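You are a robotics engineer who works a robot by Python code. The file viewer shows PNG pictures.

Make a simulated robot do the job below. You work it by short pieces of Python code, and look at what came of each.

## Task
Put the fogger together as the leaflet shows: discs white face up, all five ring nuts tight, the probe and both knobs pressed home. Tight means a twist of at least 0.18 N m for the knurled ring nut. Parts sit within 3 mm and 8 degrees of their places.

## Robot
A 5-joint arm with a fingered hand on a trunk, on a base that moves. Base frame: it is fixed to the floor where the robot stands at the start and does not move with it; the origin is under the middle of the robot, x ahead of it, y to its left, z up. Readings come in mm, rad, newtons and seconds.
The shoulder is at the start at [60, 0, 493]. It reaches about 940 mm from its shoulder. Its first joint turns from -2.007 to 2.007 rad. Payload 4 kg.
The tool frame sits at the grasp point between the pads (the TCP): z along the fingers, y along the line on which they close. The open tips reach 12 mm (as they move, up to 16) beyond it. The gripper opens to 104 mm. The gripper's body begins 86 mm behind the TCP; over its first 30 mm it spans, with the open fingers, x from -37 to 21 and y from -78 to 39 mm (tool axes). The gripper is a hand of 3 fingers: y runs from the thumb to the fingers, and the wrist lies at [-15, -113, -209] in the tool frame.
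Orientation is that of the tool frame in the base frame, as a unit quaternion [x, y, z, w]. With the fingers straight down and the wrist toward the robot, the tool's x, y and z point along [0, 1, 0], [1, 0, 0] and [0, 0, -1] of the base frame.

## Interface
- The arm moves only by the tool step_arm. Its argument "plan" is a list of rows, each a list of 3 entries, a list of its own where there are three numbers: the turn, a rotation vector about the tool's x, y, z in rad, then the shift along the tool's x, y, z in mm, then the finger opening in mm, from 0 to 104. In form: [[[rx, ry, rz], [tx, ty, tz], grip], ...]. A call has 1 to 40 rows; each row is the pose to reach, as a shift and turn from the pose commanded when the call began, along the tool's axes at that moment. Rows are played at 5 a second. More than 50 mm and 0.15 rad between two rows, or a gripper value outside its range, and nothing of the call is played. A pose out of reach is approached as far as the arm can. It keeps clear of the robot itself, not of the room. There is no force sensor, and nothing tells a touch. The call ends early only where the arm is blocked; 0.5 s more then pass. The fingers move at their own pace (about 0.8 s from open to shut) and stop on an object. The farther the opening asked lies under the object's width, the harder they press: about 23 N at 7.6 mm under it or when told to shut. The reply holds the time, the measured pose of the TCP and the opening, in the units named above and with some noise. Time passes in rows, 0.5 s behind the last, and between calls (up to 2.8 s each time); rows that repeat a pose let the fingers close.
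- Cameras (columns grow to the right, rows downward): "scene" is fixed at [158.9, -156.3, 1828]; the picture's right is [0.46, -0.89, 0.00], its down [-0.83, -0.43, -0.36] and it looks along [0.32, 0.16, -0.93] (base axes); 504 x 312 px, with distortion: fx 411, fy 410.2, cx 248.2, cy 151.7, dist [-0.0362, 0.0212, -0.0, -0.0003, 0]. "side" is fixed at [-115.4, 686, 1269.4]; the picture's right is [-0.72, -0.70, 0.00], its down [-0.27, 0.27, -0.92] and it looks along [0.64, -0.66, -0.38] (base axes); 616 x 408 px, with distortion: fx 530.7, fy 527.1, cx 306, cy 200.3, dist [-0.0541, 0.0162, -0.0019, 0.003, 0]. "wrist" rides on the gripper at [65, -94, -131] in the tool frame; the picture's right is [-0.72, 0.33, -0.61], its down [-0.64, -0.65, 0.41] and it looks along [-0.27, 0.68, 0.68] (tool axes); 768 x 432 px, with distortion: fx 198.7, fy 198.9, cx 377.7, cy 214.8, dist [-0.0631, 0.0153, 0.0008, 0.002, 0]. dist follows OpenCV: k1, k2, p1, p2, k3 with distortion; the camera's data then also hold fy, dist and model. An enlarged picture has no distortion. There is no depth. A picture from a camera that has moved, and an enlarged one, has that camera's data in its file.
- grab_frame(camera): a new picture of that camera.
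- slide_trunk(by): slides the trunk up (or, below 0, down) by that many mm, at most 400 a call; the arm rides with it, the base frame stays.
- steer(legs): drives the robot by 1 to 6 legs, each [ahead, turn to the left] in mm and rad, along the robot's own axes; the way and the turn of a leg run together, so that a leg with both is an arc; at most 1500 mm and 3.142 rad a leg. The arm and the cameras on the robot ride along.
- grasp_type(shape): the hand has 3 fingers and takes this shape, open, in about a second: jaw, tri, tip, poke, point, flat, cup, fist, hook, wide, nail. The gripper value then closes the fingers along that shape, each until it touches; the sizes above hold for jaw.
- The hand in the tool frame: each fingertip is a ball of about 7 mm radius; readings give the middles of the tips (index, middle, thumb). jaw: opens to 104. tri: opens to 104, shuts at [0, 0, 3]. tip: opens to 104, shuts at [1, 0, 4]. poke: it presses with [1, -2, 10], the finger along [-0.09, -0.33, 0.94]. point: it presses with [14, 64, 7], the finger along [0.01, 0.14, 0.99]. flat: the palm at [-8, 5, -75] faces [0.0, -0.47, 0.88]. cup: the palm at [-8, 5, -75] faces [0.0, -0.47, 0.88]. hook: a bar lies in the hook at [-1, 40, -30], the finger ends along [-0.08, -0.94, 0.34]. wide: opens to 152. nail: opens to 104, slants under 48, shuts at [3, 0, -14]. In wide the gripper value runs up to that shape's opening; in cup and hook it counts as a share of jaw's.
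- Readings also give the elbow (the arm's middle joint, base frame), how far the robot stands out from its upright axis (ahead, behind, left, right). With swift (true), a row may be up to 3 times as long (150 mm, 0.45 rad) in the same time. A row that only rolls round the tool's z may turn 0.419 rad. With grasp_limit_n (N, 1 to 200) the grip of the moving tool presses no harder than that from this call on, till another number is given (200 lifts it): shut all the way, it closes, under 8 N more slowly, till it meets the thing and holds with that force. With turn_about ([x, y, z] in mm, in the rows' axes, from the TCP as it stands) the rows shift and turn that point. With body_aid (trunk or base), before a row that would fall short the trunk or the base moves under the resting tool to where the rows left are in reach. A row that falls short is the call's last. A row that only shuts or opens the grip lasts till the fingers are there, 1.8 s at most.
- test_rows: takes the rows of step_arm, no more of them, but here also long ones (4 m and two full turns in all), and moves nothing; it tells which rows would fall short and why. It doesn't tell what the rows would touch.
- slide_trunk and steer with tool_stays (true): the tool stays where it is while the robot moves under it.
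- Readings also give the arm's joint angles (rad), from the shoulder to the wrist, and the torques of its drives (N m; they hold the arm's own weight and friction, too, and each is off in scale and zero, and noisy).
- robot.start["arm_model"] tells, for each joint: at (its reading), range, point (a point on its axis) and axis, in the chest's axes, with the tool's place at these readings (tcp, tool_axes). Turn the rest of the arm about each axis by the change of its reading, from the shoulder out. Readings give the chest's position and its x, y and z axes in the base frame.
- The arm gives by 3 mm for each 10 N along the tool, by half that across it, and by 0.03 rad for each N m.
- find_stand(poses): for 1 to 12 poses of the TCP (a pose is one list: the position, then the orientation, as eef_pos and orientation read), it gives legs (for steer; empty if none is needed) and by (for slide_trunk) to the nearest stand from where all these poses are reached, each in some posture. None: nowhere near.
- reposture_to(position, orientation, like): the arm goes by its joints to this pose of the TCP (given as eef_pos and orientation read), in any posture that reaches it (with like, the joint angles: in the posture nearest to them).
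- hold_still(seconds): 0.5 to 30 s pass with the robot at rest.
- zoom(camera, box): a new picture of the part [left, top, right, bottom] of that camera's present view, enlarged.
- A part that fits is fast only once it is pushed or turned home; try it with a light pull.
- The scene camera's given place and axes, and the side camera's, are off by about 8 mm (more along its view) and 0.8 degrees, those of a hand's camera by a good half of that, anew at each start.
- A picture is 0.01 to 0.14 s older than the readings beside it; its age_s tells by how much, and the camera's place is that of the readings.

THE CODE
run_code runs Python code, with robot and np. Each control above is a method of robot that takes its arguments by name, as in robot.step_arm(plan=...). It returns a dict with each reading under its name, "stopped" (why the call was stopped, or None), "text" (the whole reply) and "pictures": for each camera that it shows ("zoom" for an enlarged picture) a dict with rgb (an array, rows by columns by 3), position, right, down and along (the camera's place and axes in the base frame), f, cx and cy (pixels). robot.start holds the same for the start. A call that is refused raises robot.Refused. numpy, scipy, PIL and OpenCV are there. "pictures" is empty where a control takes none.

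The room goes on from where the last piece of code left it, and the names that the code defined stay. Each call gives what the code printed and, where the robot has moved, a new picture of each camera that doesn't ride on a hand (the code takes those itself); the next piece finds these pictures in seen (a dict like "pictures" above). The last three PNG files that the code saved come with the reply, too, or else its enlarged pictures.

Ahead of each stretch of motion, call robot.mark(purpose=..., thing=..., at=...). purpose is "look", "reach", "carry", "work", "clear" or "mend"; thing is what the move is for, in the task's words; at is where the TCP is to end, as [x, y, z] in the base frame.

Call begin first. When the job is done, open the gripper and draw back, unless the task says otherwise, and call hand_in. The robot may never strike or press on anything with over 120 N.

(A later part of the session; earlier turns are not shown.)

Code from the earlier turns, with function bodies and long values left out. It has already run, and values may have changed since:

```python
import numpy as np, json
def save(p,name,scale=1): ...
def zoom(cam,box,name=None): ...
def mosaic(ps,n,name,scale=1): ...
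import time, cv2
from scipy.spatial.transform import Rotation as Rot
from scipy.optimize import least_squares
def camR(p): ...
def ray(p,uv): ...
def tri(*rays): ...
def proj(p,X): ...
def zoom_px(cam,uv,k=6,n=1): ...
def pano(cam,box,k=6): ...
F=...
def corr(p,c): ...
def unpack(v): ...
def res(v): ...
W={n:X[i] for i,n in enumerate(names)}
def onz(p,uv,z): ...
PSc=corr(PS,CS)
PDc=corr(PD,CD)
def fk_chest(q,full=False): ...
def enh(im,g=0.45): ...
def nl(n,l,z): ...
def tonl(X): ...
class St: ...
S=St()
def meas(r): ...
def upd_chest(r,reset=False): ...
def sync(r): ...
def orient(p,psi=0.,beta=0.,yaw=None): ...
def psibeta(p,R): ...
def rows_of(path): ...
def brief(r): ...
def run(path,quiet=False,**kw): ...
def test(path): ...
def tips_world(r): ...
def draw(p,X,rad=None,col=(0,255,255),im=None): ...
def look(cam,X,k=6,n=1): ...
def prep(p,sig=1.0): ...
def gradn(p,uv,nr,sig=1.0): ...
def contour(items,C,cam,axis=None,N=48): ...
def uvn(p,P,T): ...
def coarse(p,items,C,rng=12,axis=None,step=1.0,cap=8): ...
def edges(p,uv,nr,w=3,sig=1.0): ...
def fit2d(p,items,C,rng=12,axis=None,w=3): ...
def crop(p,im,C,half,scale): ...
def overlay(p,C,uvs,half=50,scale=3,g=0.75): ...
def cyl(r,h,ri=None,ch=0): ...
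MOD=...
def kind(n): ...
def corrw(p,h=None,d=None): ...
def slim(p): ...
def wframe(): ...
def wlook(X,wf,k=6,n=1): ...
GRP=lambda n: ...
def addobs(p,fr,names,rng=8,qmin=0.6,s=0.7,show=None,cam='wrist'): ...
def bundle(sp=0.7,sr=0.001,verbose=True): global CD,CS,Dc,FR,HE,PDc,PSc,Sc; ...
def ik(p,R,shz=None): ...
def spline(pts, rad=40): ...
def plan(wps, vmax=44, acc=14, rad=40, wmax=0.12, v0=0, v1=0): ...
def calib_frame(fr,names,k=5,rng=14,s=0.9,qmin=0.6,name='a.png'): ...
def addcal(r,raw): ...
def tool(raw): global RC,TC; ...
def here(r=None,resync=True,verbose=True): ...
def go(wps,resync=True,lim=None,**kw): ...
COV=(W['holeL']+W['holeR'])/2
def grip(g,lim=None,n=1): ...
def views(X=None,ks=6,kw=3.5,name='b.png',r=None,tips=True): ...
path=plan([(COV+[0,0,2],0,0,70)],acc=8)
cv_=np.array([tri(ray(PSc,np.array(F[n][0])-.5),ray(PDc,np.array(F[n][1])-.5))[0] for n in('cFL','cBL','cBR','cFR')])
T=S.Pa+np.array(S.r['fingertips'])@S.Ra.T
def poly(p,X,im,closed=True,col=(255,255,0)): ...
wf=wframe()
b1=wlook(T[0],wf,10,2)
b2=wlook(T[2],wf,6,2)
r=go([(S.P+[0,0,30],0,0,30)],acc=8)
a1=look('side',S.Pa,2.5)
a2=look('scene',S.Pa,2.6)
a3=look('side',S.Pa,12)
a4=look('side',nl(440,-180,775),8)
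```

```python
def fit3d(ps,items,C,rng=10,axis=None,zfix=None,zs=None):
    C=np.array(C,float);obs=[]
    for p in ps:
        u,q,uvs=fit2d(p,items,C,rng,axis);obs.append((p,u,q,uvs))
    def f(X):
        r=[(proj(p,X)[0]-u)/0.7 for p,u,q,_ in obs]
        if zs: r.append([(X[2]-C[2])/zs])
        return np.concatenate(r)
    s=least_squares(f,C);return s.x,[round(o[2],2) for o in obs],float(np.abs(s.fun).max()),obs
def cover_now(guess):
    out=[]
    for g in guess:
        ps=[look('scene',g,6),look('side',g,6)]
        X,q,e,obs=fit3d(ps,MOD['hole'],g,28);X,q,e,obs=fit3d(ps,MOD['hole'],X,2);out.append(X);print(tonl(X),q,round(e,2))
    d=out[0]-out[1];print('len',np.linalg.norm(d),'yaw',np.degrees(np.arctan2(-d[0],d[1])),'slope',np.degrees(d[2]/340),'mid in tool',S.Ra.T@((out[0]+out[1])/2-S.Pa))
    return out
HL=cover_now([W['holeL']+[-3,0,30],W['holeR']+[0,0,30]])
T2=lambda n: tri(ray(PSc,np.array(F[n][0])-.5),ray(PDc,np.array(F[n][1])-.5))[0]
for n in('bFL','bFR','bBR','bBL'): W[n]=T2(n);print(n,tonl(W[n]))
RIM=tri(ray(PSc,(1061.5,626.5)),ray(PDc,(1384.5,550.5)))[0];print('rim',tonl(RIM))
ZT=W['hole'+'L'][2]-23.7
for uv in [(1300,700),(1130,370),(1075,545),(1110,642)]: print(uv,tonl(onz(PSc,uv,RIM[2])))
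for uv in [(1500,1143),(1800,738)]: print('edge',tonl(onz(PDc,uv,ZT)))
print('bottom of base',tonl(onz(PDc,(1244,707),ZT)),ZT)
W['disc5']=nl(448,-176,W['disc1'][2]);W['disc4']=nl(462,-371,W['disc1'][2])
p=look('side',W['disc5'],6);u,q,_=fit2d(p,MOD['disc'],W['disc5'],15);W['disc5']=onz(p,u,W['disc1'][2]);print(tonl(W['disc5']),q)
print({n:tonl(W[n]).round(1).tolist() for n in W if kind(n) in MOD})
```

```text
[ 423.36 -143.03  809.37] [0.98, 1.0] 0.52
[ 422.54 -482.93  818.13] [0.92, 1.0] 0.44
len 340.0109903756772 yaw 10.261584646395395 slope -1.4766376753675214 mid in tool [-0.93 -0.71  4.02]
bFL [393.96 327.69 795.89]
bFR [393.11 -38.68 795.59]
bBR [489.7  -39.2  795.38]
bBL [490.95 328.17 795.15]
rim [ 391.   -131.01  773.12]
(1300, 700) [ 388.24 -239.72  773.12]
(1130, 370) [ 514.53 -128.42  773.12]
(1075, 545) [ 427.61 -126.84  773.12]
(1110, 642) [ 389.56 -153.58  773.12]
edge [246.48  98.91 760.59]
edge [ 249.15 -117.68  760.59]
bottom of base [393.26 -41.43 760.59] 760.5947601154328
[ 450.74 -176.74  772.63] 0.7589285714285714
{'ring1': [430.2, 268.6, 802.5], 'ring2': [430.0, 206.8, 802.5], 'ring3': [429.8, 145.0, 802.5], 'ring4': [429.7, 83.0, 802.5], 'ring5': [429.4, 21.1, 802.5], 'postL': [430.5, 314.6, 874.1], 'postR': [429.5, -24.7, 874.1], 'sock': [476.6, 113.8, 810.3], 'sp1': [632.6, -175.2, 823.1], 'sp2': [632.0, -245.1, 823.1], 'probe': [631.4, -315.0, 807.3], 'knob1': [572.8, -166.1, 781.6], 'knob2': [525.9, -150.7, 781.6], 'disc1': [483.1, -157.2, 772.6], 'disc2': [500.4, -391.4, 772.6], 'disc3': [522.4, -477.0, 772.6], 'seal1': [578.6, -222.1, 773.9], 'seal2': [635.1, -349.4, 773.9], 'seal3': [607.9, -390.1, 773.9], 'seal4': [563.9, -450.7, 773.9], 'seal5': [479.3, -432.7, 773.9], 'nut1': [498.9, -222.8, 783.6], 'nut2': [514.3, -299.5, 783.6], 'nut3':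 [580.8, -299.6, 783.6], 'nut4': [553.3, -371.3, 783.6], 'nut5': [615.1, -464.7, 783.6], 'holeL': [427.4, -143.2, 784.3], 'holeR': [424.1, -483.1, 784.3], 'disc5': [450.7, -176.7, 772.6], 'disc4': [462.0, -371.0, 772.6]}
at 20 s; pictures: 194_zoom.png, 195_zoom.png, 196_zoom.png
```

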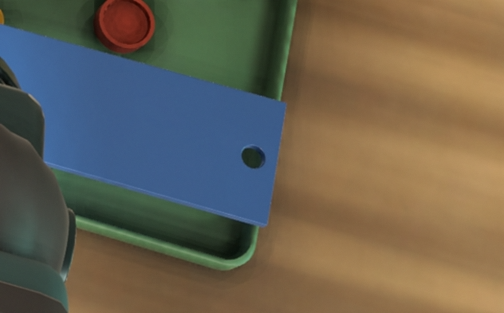

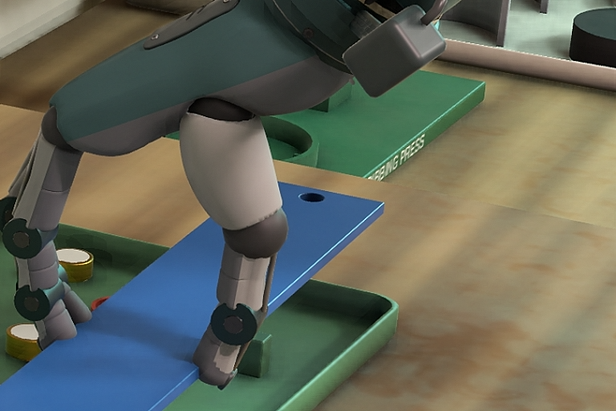

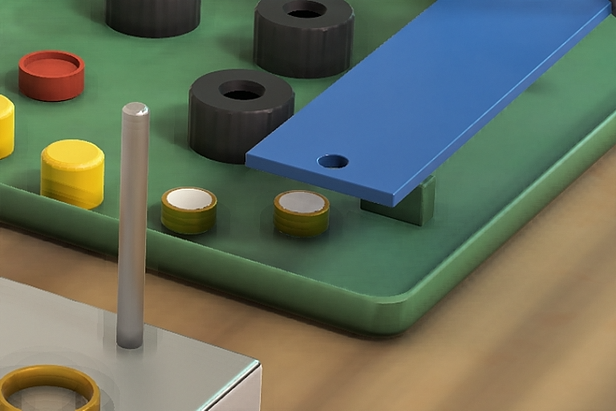

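```python
gam=np.radians(18.5)
RESTC=nl(386.5,-131.5,0)+150.5*nl(-np.sin(gam),np.cos(gam),0)
hv=np.array([np.cos(S.head),np.sin(S.head),0]);sh0=S.sh.copy()
def yaw_at(d):
    S.sh=sh0+d*hv;R=orient(RESTC);S.sh=sh0;return np.arctan2(R[1,1],R[0,1])-np.radians(10.4)-gam
from scipy.optimize import brentq
dd=brentq(yaw_at,50,400);print(dd,tonl(sh0+dd*hv),tonl(RESTC))
pre=RESTC-dd*hv+[0,0,832];print(tonl(pre),ik(pre,orient(pre)))
robot.mark(purpose='carry',thing='blue cover, aside to free the two discs under it',at=(RESTC+[0,0,776]).tolist())
r=go([(pre,0,0,30)],vmax=30,acc=8,wmax=0.07)
r=robot.steer(legs=[[dd,0]]);sync(r);brief(r);here(r);print('shoulder',tonl(S.sh),np.degrees(S.head)-10.4)
HL=cover_now([S.Pa+S.Ra@[170,0,8.5],S.Pa+S.Ra@[-171,0,-0.5]])
save(look('scene',S.Pa,2.5),'a.png',1.5)
```

```text
209.104368928928 [ -48.74 -134.35  893.1 ] [338.75  11.22   0.  ]
[ 269.   -185.91  832.  ] (array([ 0.91, -0.11,  2.36,  0.25,  0.  ]), np.float64(0.0047955312216015206))
t 22.5 stop None tcp [ 299.2 -135.6  830.9] nl [ 269.81 -187.38  830.9 ] dP [ 1.06 -1.31 -1.1 ] dR [ 0.    0.   -1.41] w 43.8 tips [[4.5, 27.3, 3.6], [-11.6, 29.2, 3.9], [-0.4, -30.4, 2.7]] q [0.911, -0.108, 2.358, 0.246, -0.003] tq [-0.74, -4.68, -10.58, -0.5, 0.06] chest [-66.3, -406.7, 893.1]
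{"joints allow a turn about the tool's z of": [0.0, 0.0]}
  actual nl [ 269.7  -187.92  831.55] dP(nl) [ 0.7  -2.01 -0.45] dR(nl mrad) [-2.09 -0.85 -1.97]
t 24.3 stop None tcp [333.3  72.9 831.3] nl [340.98  11.54 831.3 ] dP [0. 0. 0.] dR [0. 0. 0.] w 42.9 tips [[6.2, 27.8, 4.6], [-11.6, 29.2, 3.9], [-1.1, -30.6, 2.9]] q [0.909, -0.106, 2.358, 0.244, -0.002] tq [-0.26, -5.07, -10.13, -0.57, 0.03] chest [-31.9, -198.3, 893.6]
  actual nl [340.81  12.1  833.2 ] dP(nl) [-0.17  0.56  1.9 ] dR(nl mrad) [-0.4   0.95  0.06]
shoulder [ -47.04 -132.76  893.58] 70.39294780005245
[284.3  170.49 824.95] [1.0, 0.98] 0.2
[ 389.65 -151.76  839.67] [0.88, 0.4] 4.77
len 339.349797674275 yaw 28.503628209626502 slope -2.4808784345261237 mid in tool [-1.39 -4.5   0.89]
at 24 s; pictures: scene, side, a.png
```

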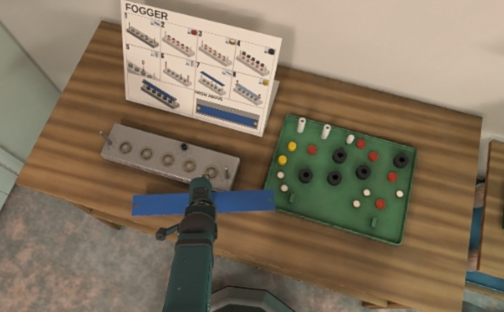

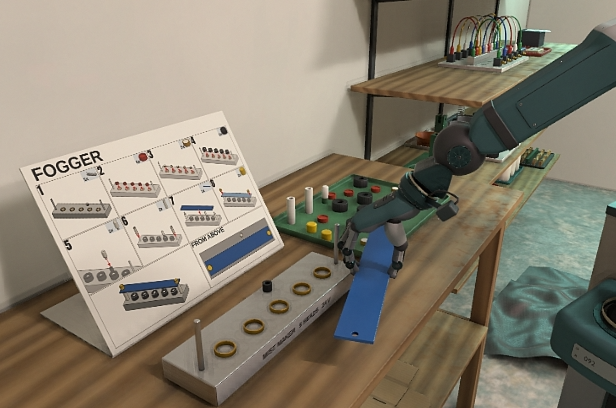

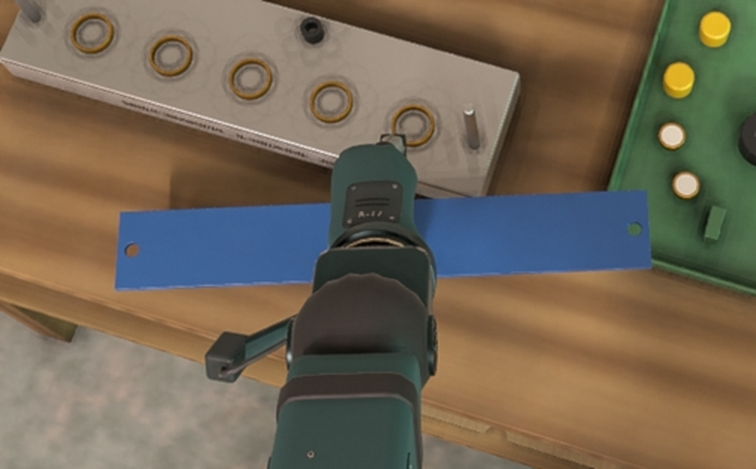

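```python
gam=np.radians(20)
RESTC=nl(386.5,-131.5,0)+150.5*nl(-np.sin(gam),np.cos(gam),0)
p=look('scene',S.Pa+S.Ra@[-171,0,0],6);u,q,_=fit2d(p,MOD['hole'],S.Pa+S.Ra@[-171,0,0],20);hr=onz(p,u,832)
mid=(HL[0]+hr)/2;d=HL[0]-hr;yawc=np.arctan2(-d[0],d[1]);yawt=np.arctan2(S.R[1,1],S.R[0,1])
print(tonl(hr),q,np.linalg.norm(d),np.degrees(yawc),np.degrees(yawt),S.Ra.T@(mid-S.Pa))
off=(mid-S.Pa)*[1,1,0]
tgt=RESTC-off+[0,0,775.0]
Rg=orient(tgt,yaw=np.radians(30.4)-(yawc-yawt));ps_,be_=psibeta(tgt,Rg);print(np.degrees(ps_),tonl(tgt))
r=go([(tgt+[0,0,30],ps_,0,30),(tgt,ps_,0,30)],vmax=16,acc=5,rad=15)
a=look('side',S.Pa,6);b=look('scene',S.Pa,2.8);c=look('side',S.Pa+S.Ra@[170,0,10],7);wf=wframe();d=wlook(S.Pa,wf,2.5)
mosaic([a,c,b,d],2,'a.png',1.2)
```

```text
[ 393.1  -151.05  832.  ] 0.8125 339.52260345796464 29.09347254926234 28.662196990573285 [-1.59 -2.75  4.73]
0.8925918341282368 [337.14  12.31 775.  ]
t 26.0 stop None tcp [329.1  71.7 776.1] nl [336.64  11.11 776.1 ] dP [-0.28 -1.26  1.1 ] dR [ 1.44 -5.25  0.55] w 42.7 tips [[6.2, 27.8, 4.6], [-11.6, 29.2, 3.9], [-0.8, -31.5, 2.3]] q [0.904, 0.007, 2.438, 0.047, -0.023] tq [1.15, -3.12, -6.5, -0.35, 0.01] chest [-32.9, -199.8, 893.1]
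{"joints allow a turn about the tool's z of": [0.0, 0.0]}
  actual nl [335.64  11.07 775.91] dP(nl) [-1.5  -1.23  0.91] dR(nl mrad) [ 0.06 -6.68 -0.59]
at 26 s; pictures: scene, side, a.png
```

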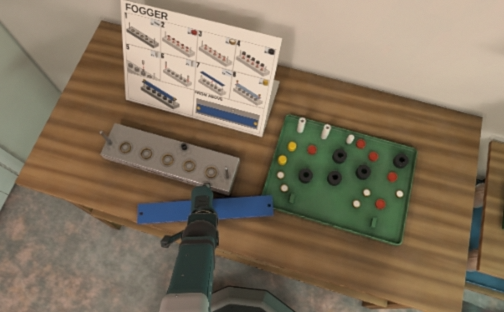

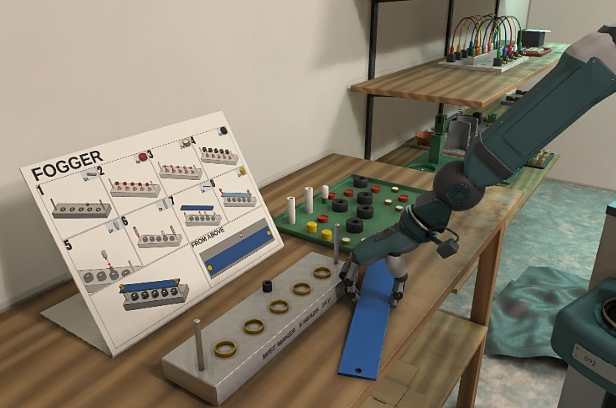

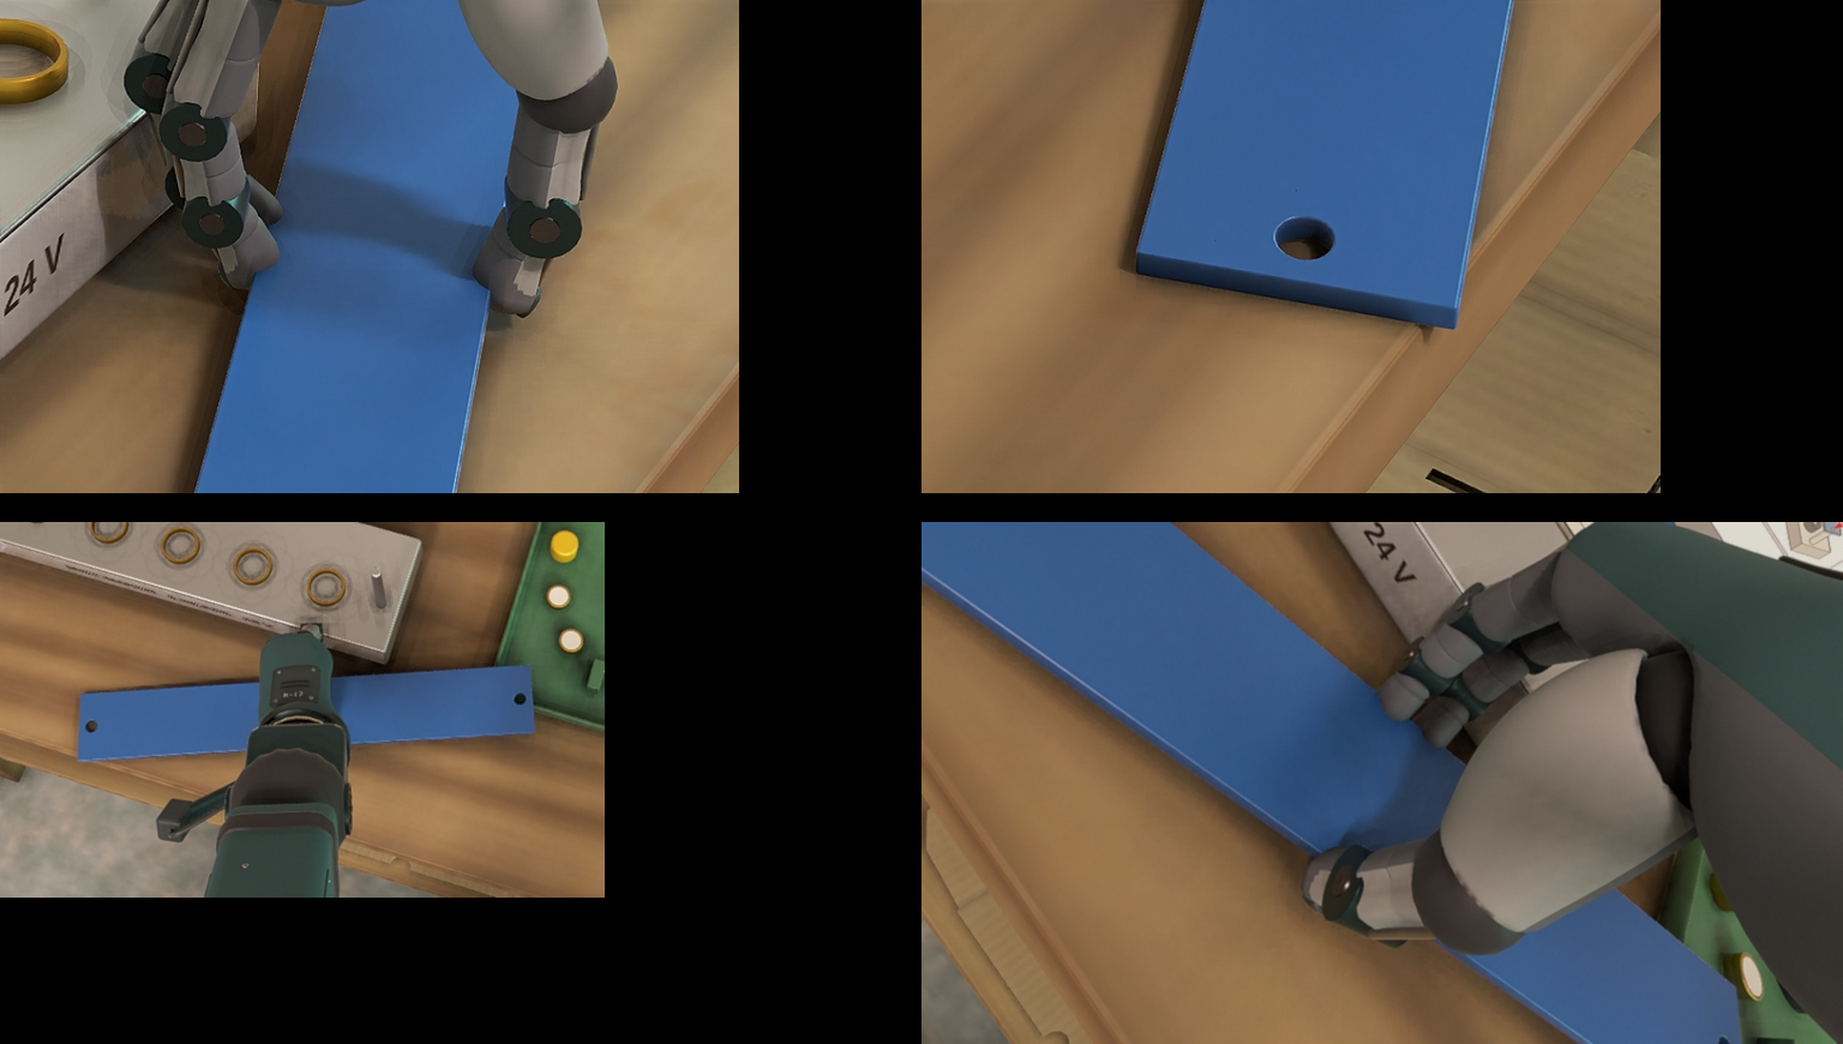

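```python
COVGRASP=(S.Pa.copy(),S.Ra.copy())
robot.mark(purpose='clear',thing='blue cover',at=(S.P+[0,0,70]).tolist())
r=grip(60)
ps_,be_=psibeta(S.P,S.R)
robot.mark(purpose='reach',thing='red seal',at=(W['seal1']+[0,0,3]).tolist())
mid=nl(470,-170,865)
r=go([(S.P+[0,0,85],ps_,0,60),(nl(345,-90,868),0,0,60),(mid,0,0,60)],rad=[35,50],acc=12)
r=robot.grasp_type(shape='tip');brief(r);here(r,False);S.grip=104;S.r=r
a,b=views(S.Pa+[0,0,30],3,2.2)
HL=cover_now([RESTC+170*nl(-np.sin(gam),np.cos(gam),0)+[0,0,765],RESTC-170*nl(-np.sin(gam),np.cos(gam),0)+[0,0,778]])
```

```text
t 27.5 stop None tcp [325.5  69.3 772.9] nl [332.66   9.4  772.9 ] dP [-2.63 -2.18 -3.01] dR [  1.9  -12.45   0.59] w 59.7 tips [[6.4, 37.4, 3.6], [-11.3, 35.6, 4.2], [0.0, -38.2, 3.1]] q [0.906, 0.005, 2.452, 0.03, -0.024] tq [0.66, -5.28, -14.57, -1.8, 0.1] chest [-33.2, -199.9, 892.8]
{"joints allow a turn about the tool's z of": [0.0, 0.0]}
  actual nl [333.59   9.28 772.72] dP(nl) [-2.05 -1.79 -3.19] dR(nl mrad) [ 1.52 -9.08 -0.4 ]
t 30.1 stop None tcp [494.5 -81.7 861. ] nl [ 471.63 -169.62  861.  ] dP [ 1.53  0.66 -4.  ] dR [-1.59  4.18 -1.72] w 60.7 tips [[6.4, 37.4, 3.6], [-10.1, 36.9, 4.0], [0.0, -38.2, 3.1]] q [1.326, 0.141, 1.974, 0.386, 0.0] tq [0.14, -8.1, -9.88, -0.49, 0.0] chest [-32.5, -199.9, 892.7]
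{"joints allow a turn about the tool's z of": [0.0, 0.0]}
  actual nl [ 471.6  -168.96  861.63] dP(nl) [ 1.6   1.04 -3.37] dR(nl mrad) [ 0.89  6.34 -0.1 ]
t 31.0 stop None tcp [494.4 -82.  861. ] nl [ 471.48 -169.9   861.  ] dP [ 0.04 -0.95 -0.63] dR [-1.47  1.35 -1.72] w 99.4 tips [[0.5, 57.7, 2.6], [-10.0, -3.4, -41.9], [0.2, -59.1, 2.4]] q [1.326, 0.141, 1.976, 0.382, -0.002] tq [-0.33, -7.67, -10.26, -0.48, 0.03] chest [-32.5, -199.9, 892.7]
  actual nl [ 471.52 -169.32  861.54] dP(nl) [-0.08 -0.36 -0.09] dR(nl mrad) [ 0.07  4.19 -0.13]
[274.89 168.69 764.89] [1.0, 0.92] 0.62
[ 395.03 -154.82  778.82] [0.0, 0.35] 1.19
len 345.3738994226319 yaw 30.77382048833846 slope -2.3469588545428497 mid in tool [ 161.88 -152.99   90.27]
at 31 s; pictures: scene, side, b.png
```

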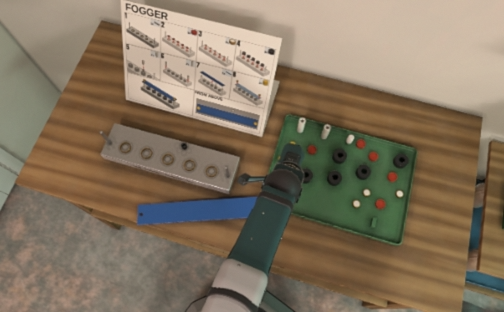

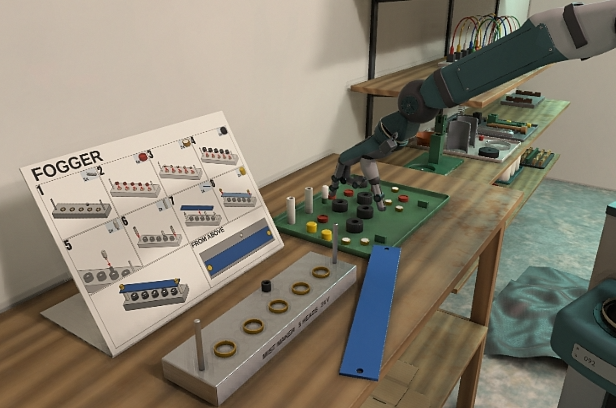

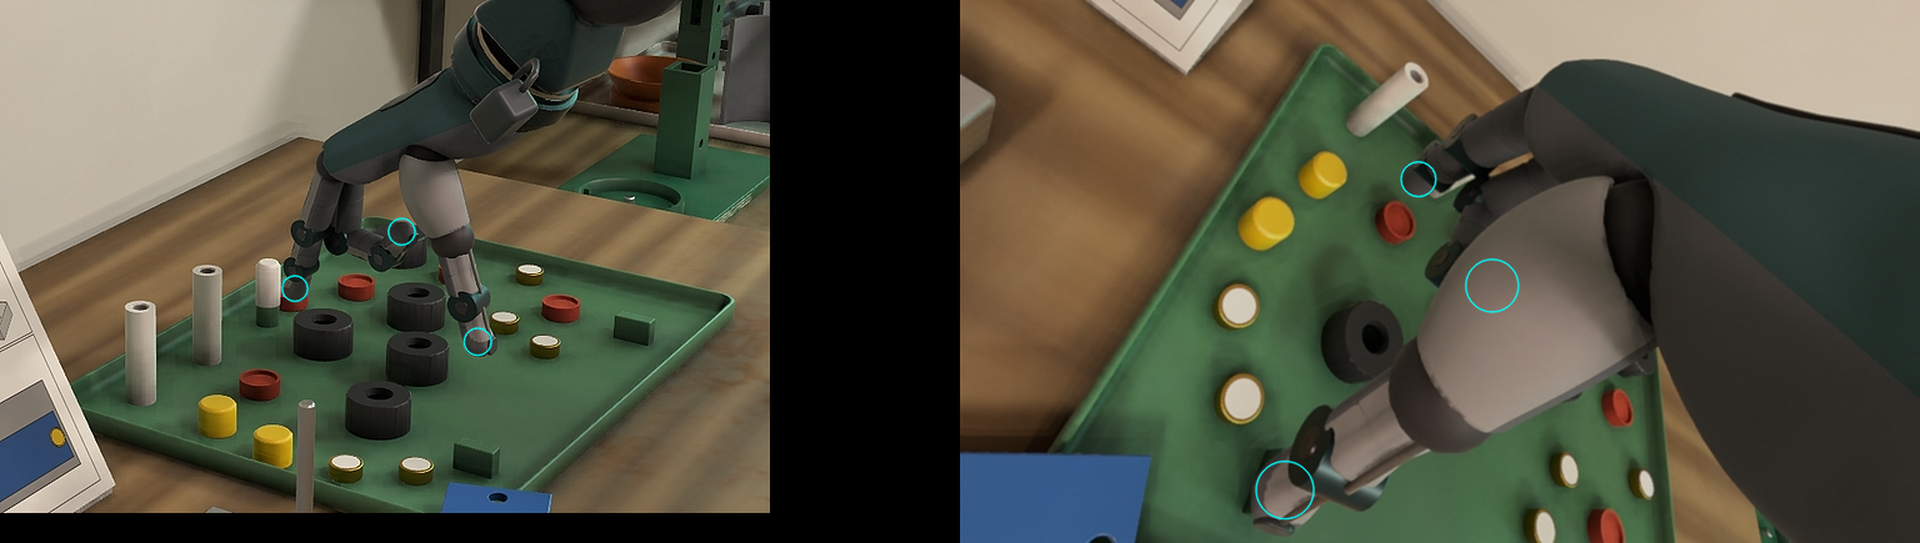

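```python
ALLF=[n for n in W if kind(n) in MOD and kind(n)!='hole']
for n in('disc4','disc5'):
    for cam in('scene','side'):
        p=look(cam,W[n],6);print(n,cam,addobs(p,cam,[n],12,0.5,0.6,cam=cam))
MOD['disc']=[('c',7.5,0,'all'),('c',9.25,-0.5,'back'),('c',9.25,-8.3,'front'),('s',9.25,-1.5,-7)]
wf,ps=calib_frame('w4',['knob2','knob1','disc1','disc5','seal1','sp1','nut1','disc4','disc2','seal5','disc3','seal4','ring5'],name='a.png',qmin=0.5,rng=16)
bundle(sp=0.8,sr=0.002)
r=go([(W['seal1']+[0,0,62],0,0,38)])
a,b=views(S.Pa+[0,0,10],5,3,tips=False)
a=look('side',S.Pa+[0,0,35],6,2);save(draw(a,S.Pa+np.array(r['fingertips'])@S.Ra.T,7,im=enh(a['rgb'],.65)),'c.png',2);HP=a
```

```text
disc4 scene 1
disc4 side 1
disc5 scene 0
disc5 side 1
CS [ 9.68 -2.97 -7.93 -0.42  2.93  8.87] CD [ 2.08  5.21 -3.34  5.13 -0.73 -1.61] HE [-11.7   -7.24   3.93  -0.67  -2.38   4.9 ] sdHE [2.04 1.92 1.74 1.41 1.68 1.42] sd z 2.01 sd xy 1.51
scene 33 rms 0.36 
side 34 rms 0.32 
w0 9 rms 0.22 [-0.7  -0.37 -0.23  0.05  0.01  0.11]
w1 23 rms 0.15 [ 0.66 -0.74  0.06 -0.14  0.12  0.32]
w2 11 rms 0.18 [-0.54  0.1   1.67  0.42  0.2  -0.57]
w3 6 rms 0.18 [ 0.29  0.04 -0.89 -0.08 -0.15  0.38]
w4 11 rms 0.59 [-0.64  0.08  0.34 -0.29 -0.19 -0.31]
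{'disc': 773.1, 'hole': 784.7, 'knob': 782.0, 'l1': 798.9, 'l2': 819.6, 'l3': 799.2, 'l4': 764.9, 'nut': 784.0, 'post': 874.6, 'probe': 807.7, 'ring': 803.0, 'seal': 774.3, 'sock': 810.7, 'sp': 823.6}
t 32.7 stop None tcp [ 609.1 -113.   836.7] nl [ 578.69 -221.1   836.7 ] dP [-0.45  1.1   0.42] dR [ 1.38  4.26 -3.32] w 39.4 tips [[1.8, 24.2, 4.2], [-9.6, -3.5, -48.4], [0.0, -28.2, 3.1]] q [1.393, 0.475, 1.578, 0.449, 0.002] tq [-0.03, -11.64, -10.26, -0.51, 0.02] chest [-32.5, -199.9, 892.7]
{"joints allow a turn about the tool's z of": [0.0, 0.0]}
  actual nl [ 578.19 -222.12  836.78] dP(nl) [-0.75  0.14  0.5 ] dR(nl mrad) [ 0.03  3.99 -3.42]
at 33 s; pictures: scene, side, a.png, b.png, c.png
```

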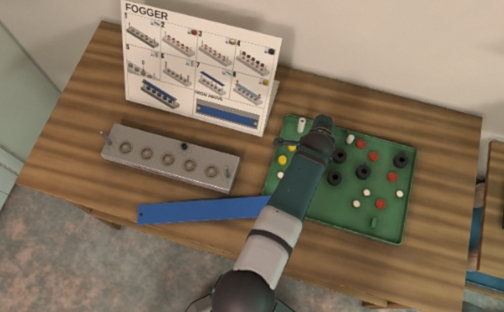

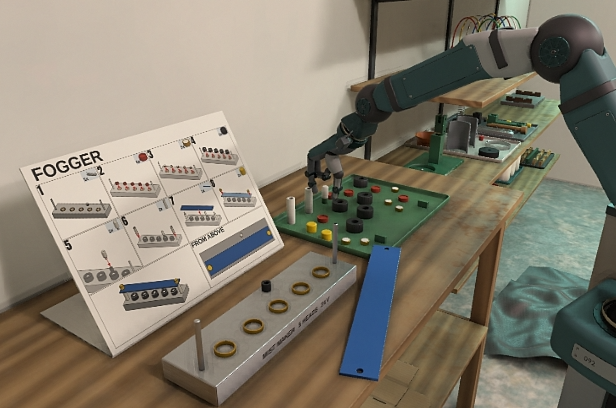

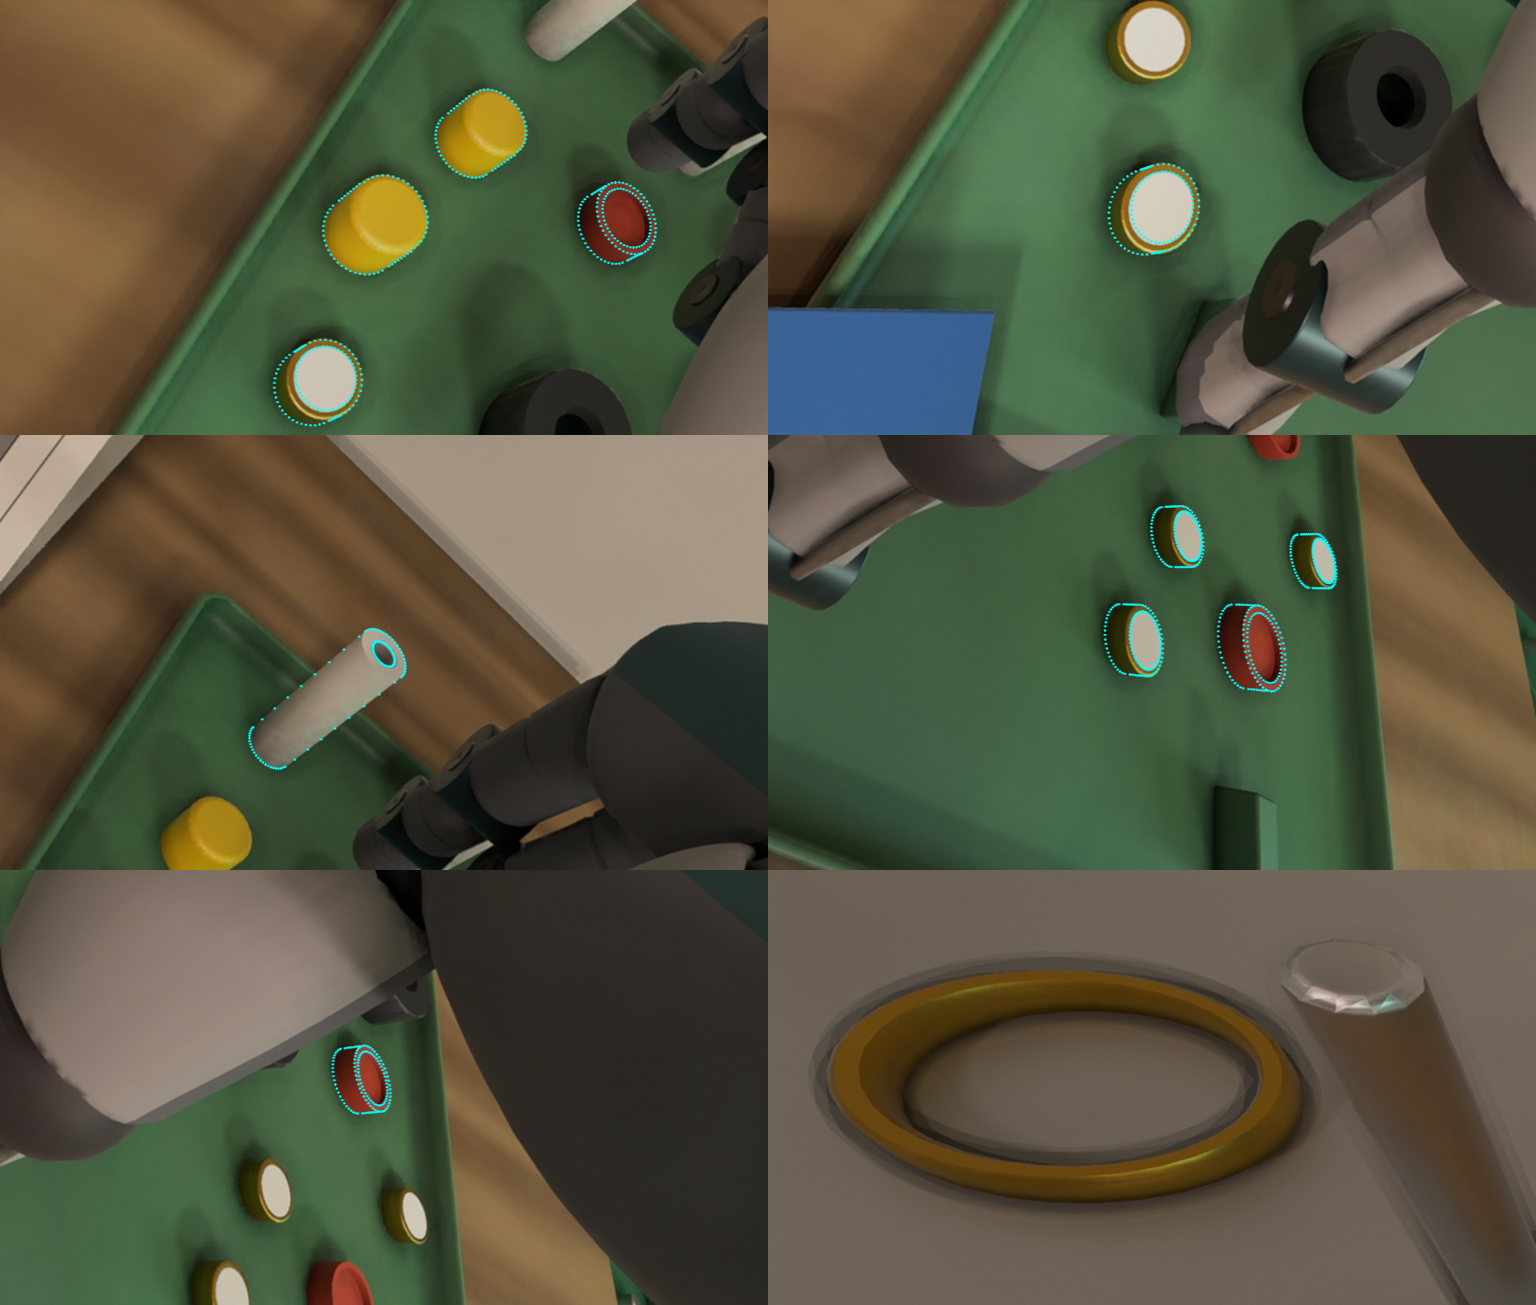

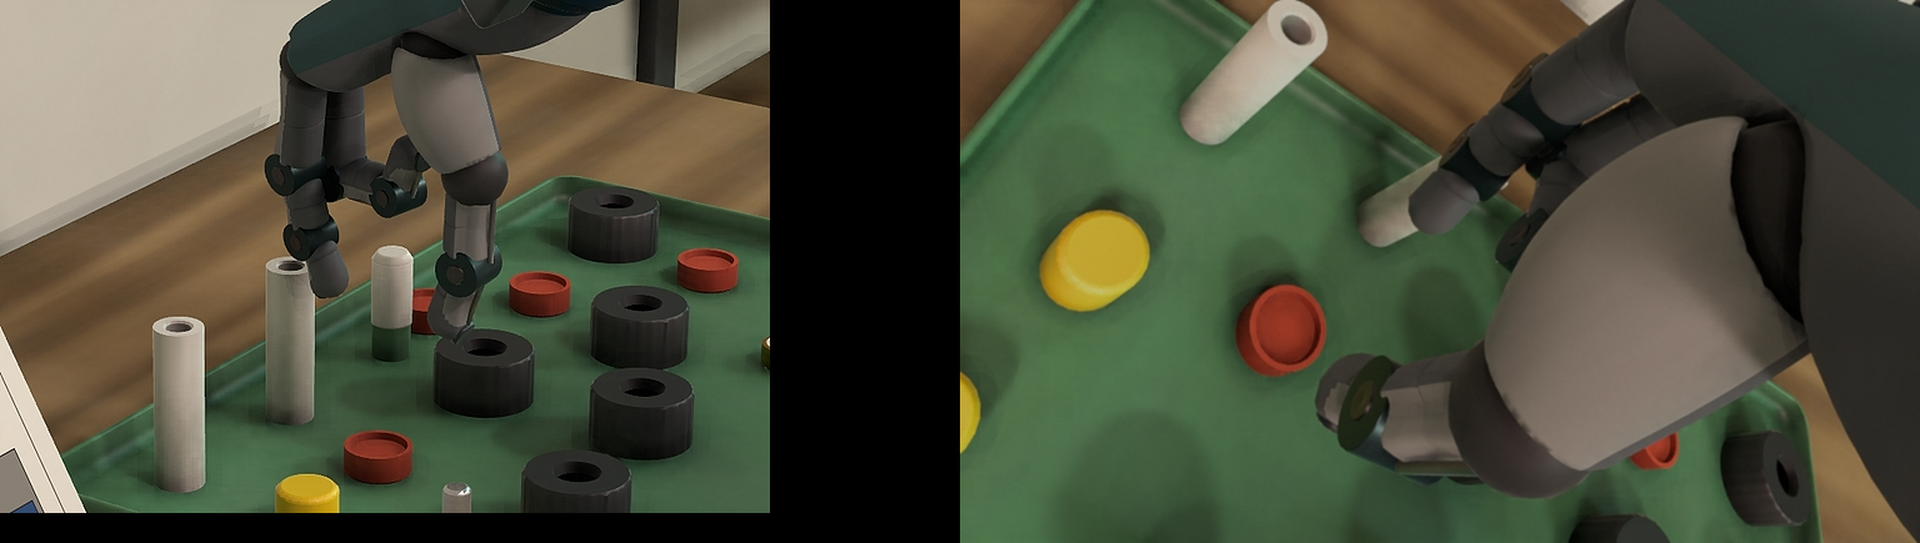

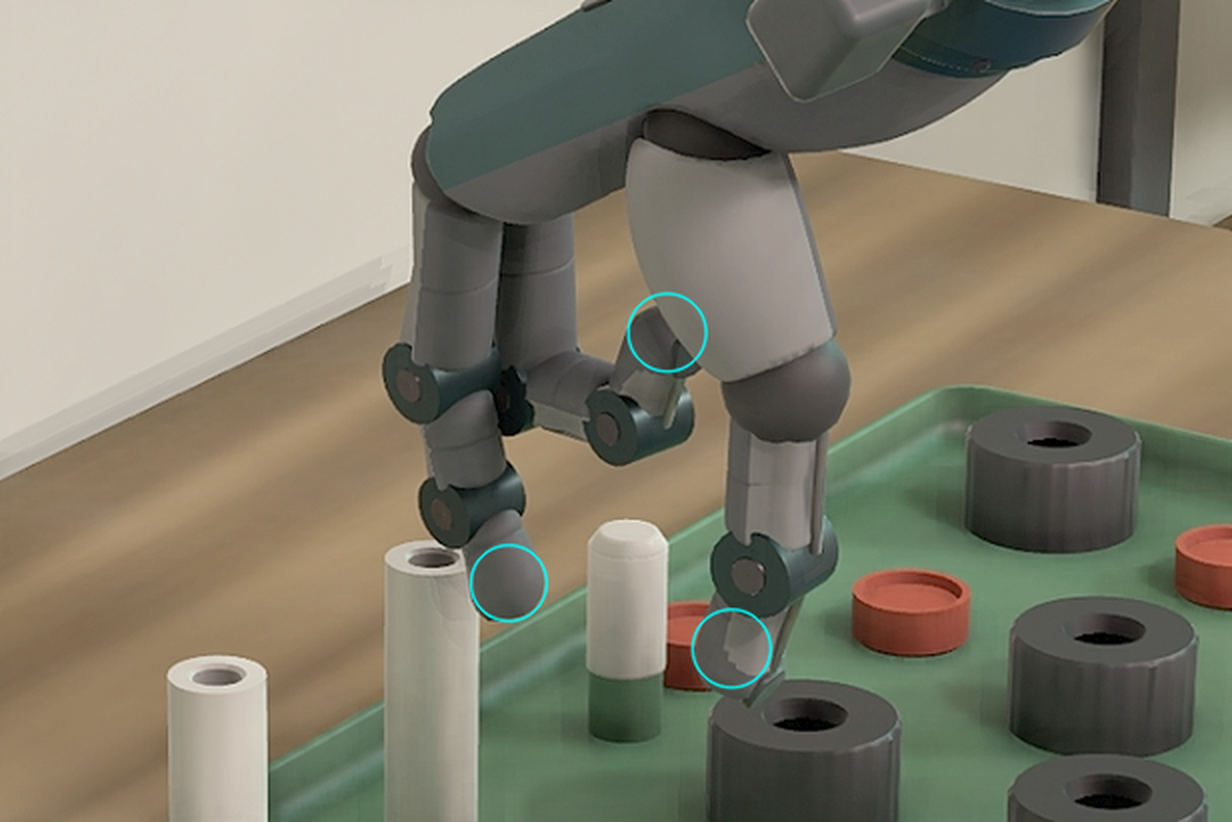

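```python
def on_x(p,uv,x):
    o,d=ray(p,uv);o=S.Ra.T@(o-S.Pa);d=S.Ra.T@d;return o+d*(x-o[0])/d[0]
for n,uv,xs in [('iPIP',(408,382),(12,15)),('iDIP',(443,515),(10,12)),('mPIP',(505,402),(-2,-4)),('mDIP',(610,430),(-2,-4)),('tIP',(748,576),(8,10)),('tMCP',(786,388),(0,2)),('iMCP',(447,160),(8,10)),('thenar',(725,255),(0,4)),('palm',(530,222),(0,15)),('tip i',(507,582),(1,2)),('tip t',(730,660),(0,1)),('nail',(750,704),(0,2))]:
    print(n,[on_x(HP,np.array(uv)/2,x) for x in xs])
wf=wframe();b=wlook(S.Pa+S.Ra@[5,25,-20],wf,5,2);save(enh(b['rgb'],.55),'a.png',1.5);HW=b
for n in('sp2','sp1','nut1','knob1'): print(n,S.Ra.T@(W[n]-W['seal1']))
```

```text
iPIP [array([ 12.  ,  39.85, -33.78]), array([ 15.  ,  37.03, -35.26])]
iDIP [array([10.  , 32.94, -9.04]), array([ 12.  ,  31.08, -10.09])]
mPIP [array([ -2.  ,  28.64, -28.97]), array([ -4.  ,  30.46, -27.98])]
mDIP [array([ -2.  ,   2.98, -29.99]), array([ -4.  ,   4.73, -29.01])]
tIP [array([  8.  , -38.58, -15.79]), array([ 10.  , -40.25, -16.82])]
tMCP [array([ -0.  , -39.6 , -49.11]), array([  2.  , -41.26, -50.05])]
iMCP [array([  8.  ,  33.97, -76.54]), array([ 10.  ,  32.11, -77.42])]
thenar [array([  0.  , -25.05, -70.24]), array([  4.  , -28.43, -72.02])]
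palm [array([  0.  ,  20.99, -65.84]), array([ 15.  ,   7.45, -72.56])]
tip i [array([ 1.  , 25.15,  4.67]), array([ 2.  , 24.24,  4.14])]
tip t [array([  0.  , -28.1 ,   5.56]), array([  1.  , -28.94,   5.02])]
nail [array([ -0.  , -32.99,  12.71]), array([  2.  , -34.67,  11.62])]
sp2 [-13.82  56.24 -49.5 ]
sp1 [ 55.25  45.21 -49.5 ]
nut1 [-13.99 -78.75  -9.45]
knob1 [ 54.26 -15.21  -7.71]
at 33 s; pictures: a.png
```

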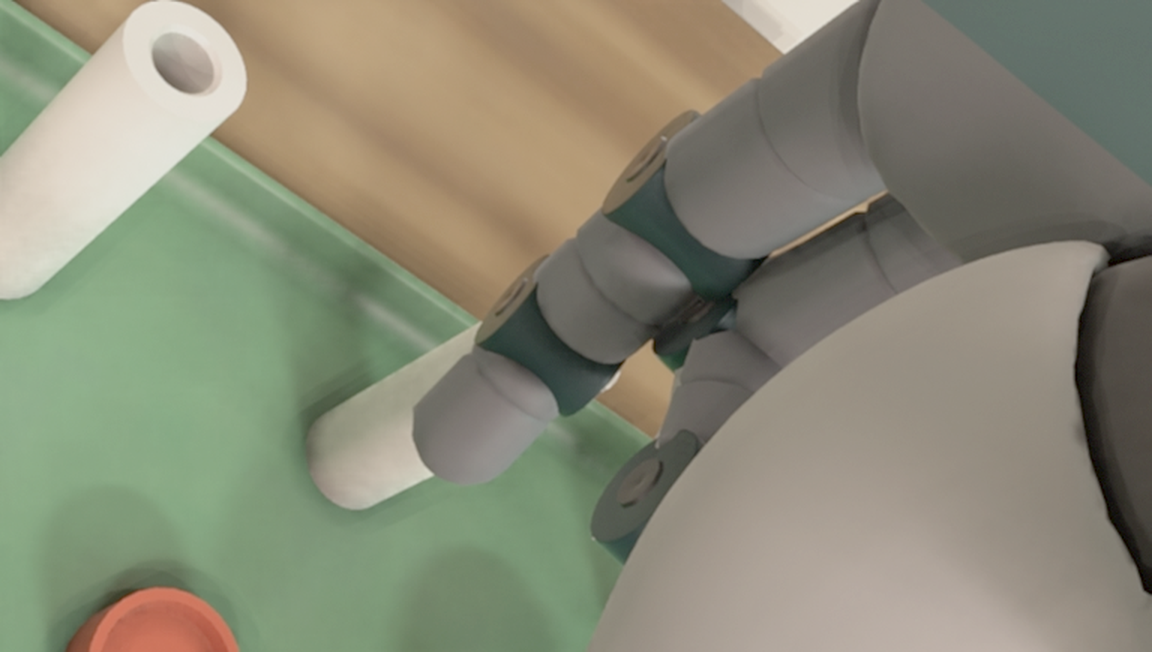

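```python
for n,u1,u2 in [('iPIP',(408,382),(650,163)),('iDIP',(443,515),(512,297)),('mDIP',(610,430),(641,482)),('mPIP',(505,402),(695,313)),('tip',(507,582),(467,430))]:
    X,e=tri(ray(HP,np.array(u1)/2),ray(HW,np.array(u2)/1.5));print(n,S.Ra.T@(X-S.Pa),e)
```

```text
iPIP [ 10.58  40.75 -32.77] [0.5063503281484949, 0.5063503281485875]
iDIP [ 7.82 34.53 -7.76] [0.3911266595184453, 0.3911266595183414]
mDIP [ -4.04   4.85 -29.  ] [0.06897461714804826, 0.06897461714822795]
mPIP [ -5.03  31.71 -27.6 ] [0.299785508019217, 0.2997855080194486]
tip [-0.13 25.14  5.42] [0.8587521560915118, 0.858752156091397]
at 33 s; pictures: none, as the robot has not moved
```

```python
def ax_of(t): return Rot.from_rotvec([t[0],t[1],0]).apply([0,0,1.])
def inside(p,uv,m=4):
    H_,W_=p['rgb'].shape[:2];return (uv[:,0]>m)&(uv[:,0]<W_-m)&(uv[:,1]>m)&(uv[:,1]<H_-m)
def fitdims(items,views,w=3):
    # views: (picture, centre guess); free: per-view image shift, radius of every item and height of each circle but the first
    n=len(items);par=np.zeros(2*n+2*len(views))
    def mk(v): return [((it[0],it[1]+v[2*k],it[2]+v[2*k+1],it[3]) if it[0]=='c' else (it[0],it[1]+v[2*k],it[2],it[3])) for k,it in enumerate(items)]
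    for j,(p,C) in enumerate(views):
        u,q,_=fit2d(p,items,C,10);par[2*n+2*j:2*n+2*j+2]=u-proj(p,C)[0]
    for it in range(4):
        E=[]
        for j,(p,C) in enumerate(views):
            P,T,I=contour(mk(par),C,p['position'],N=96);uv,nr=uvn(p,P,T);e,wt=edges(p,uv+par[2*n+2*j:2*n+2*j+2],nr,w);E.append((e,wt*inside(p,uv),nr))
        def f(v):
            r=[]
            for j,(p,C) in enumerate(views):
                P,T,I=contour(mk(v),C,p['position'],N=96);e,wt,nr=E[j];r.append(wt*((proj(p,P)+v[2*n+2*j:2*n+2*j+2]-e)*nr).sum(1))
            return np.concatenate(r+[v[:2*n]*1.0,[v[1]*100]])
        par=least_squares(f,par,loss='cauchy',f_scale=0.5).x
    out=[tuple(round(float(x),2) if isinstance(x,(float,np.floating)) else x for x in it) for it in mk(par)];print(out);return out
wf=wframe()
sv=[(wlook(W['seal1'],wf,6,2),W['seal1']),(look('side',W['seal1'],6,2),W['seal1']),(look('side',W['seal5'],6,2),W['seal5']),(look('scene',W['seal5'],6,2),W['seal5'])]
MOD['seal']=fitdims(MOD['seal'],sv)
rv=[(look('side',W[n],6,2),W[n]) for n in('ring1','ring3','ring5')]+[(look('scene',W['ring3'],6,2),W['ring3']),(wlook(W['ring5'],wf,5,2),W['ring5'])]
MOD['ring']=fitdims(MOD['ring'],rv[:4])
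dv=[(wlook(W['disc1'],wf,6,2),W['disc1']),(look('side',W['disc5'],6,2),W['disc5']),(look('side',W['disc2'],6,2),W['disc2']),(look('scene',W['disc2'],6,2),W['disc2'])]
MOD['disc']=fitdims(MOD['disc'],dv)
nv=[(look('side',W['nut1'],6,2),W['nut1']),(look('side',W['nut2'],6,2),W['nut2']),(look('scene',W['nut4'],6,2),W['nut4']),(look('scene',W['nut5'],6,2),W['nut5'])]
MOD['nut']=fitdims(MOD['nut'],nv)
ims=[]
for vs,k in((sv[:2],'seal'),(rv[1:4:2],'ring'),(dv[:2],'disc')):
    for p,C in vs:
        u,q,uvs=fit2d(p,MOD[k],C,10);ims.append(overlay(p,C-[0,0,4],uvs,75,4))
mosaic(ims,3,'a.png')
```

```text
[('c', 12.31, 0.0, 'all'), ('c', 12.06, -10.07, 'front'), ('s', 12.25, -1.5, -8.3), ('c', 10.51, -0.05, 'all')]
[('c', 14.96, -0.6, 'back'), ('c', 12.97, -0.53, (-70, 70)), ('c', 15.16, -6.27, 'front')]
[('c', 7.8, 0.0, 'all'), ('c', 9.52, -0.98, 'back'), ('c', 9.02, -8.61, 'front'), ('s', 9.52, -1.5, -7)]
[('c', 8.28, 0.0, 'all'), ('c', 17.99, -0.06, 'back'), ('c', 19.03, -20.5, 'front'), ('s', 18.85, -2, -18)]
at 33 s; pictures: a.png
```

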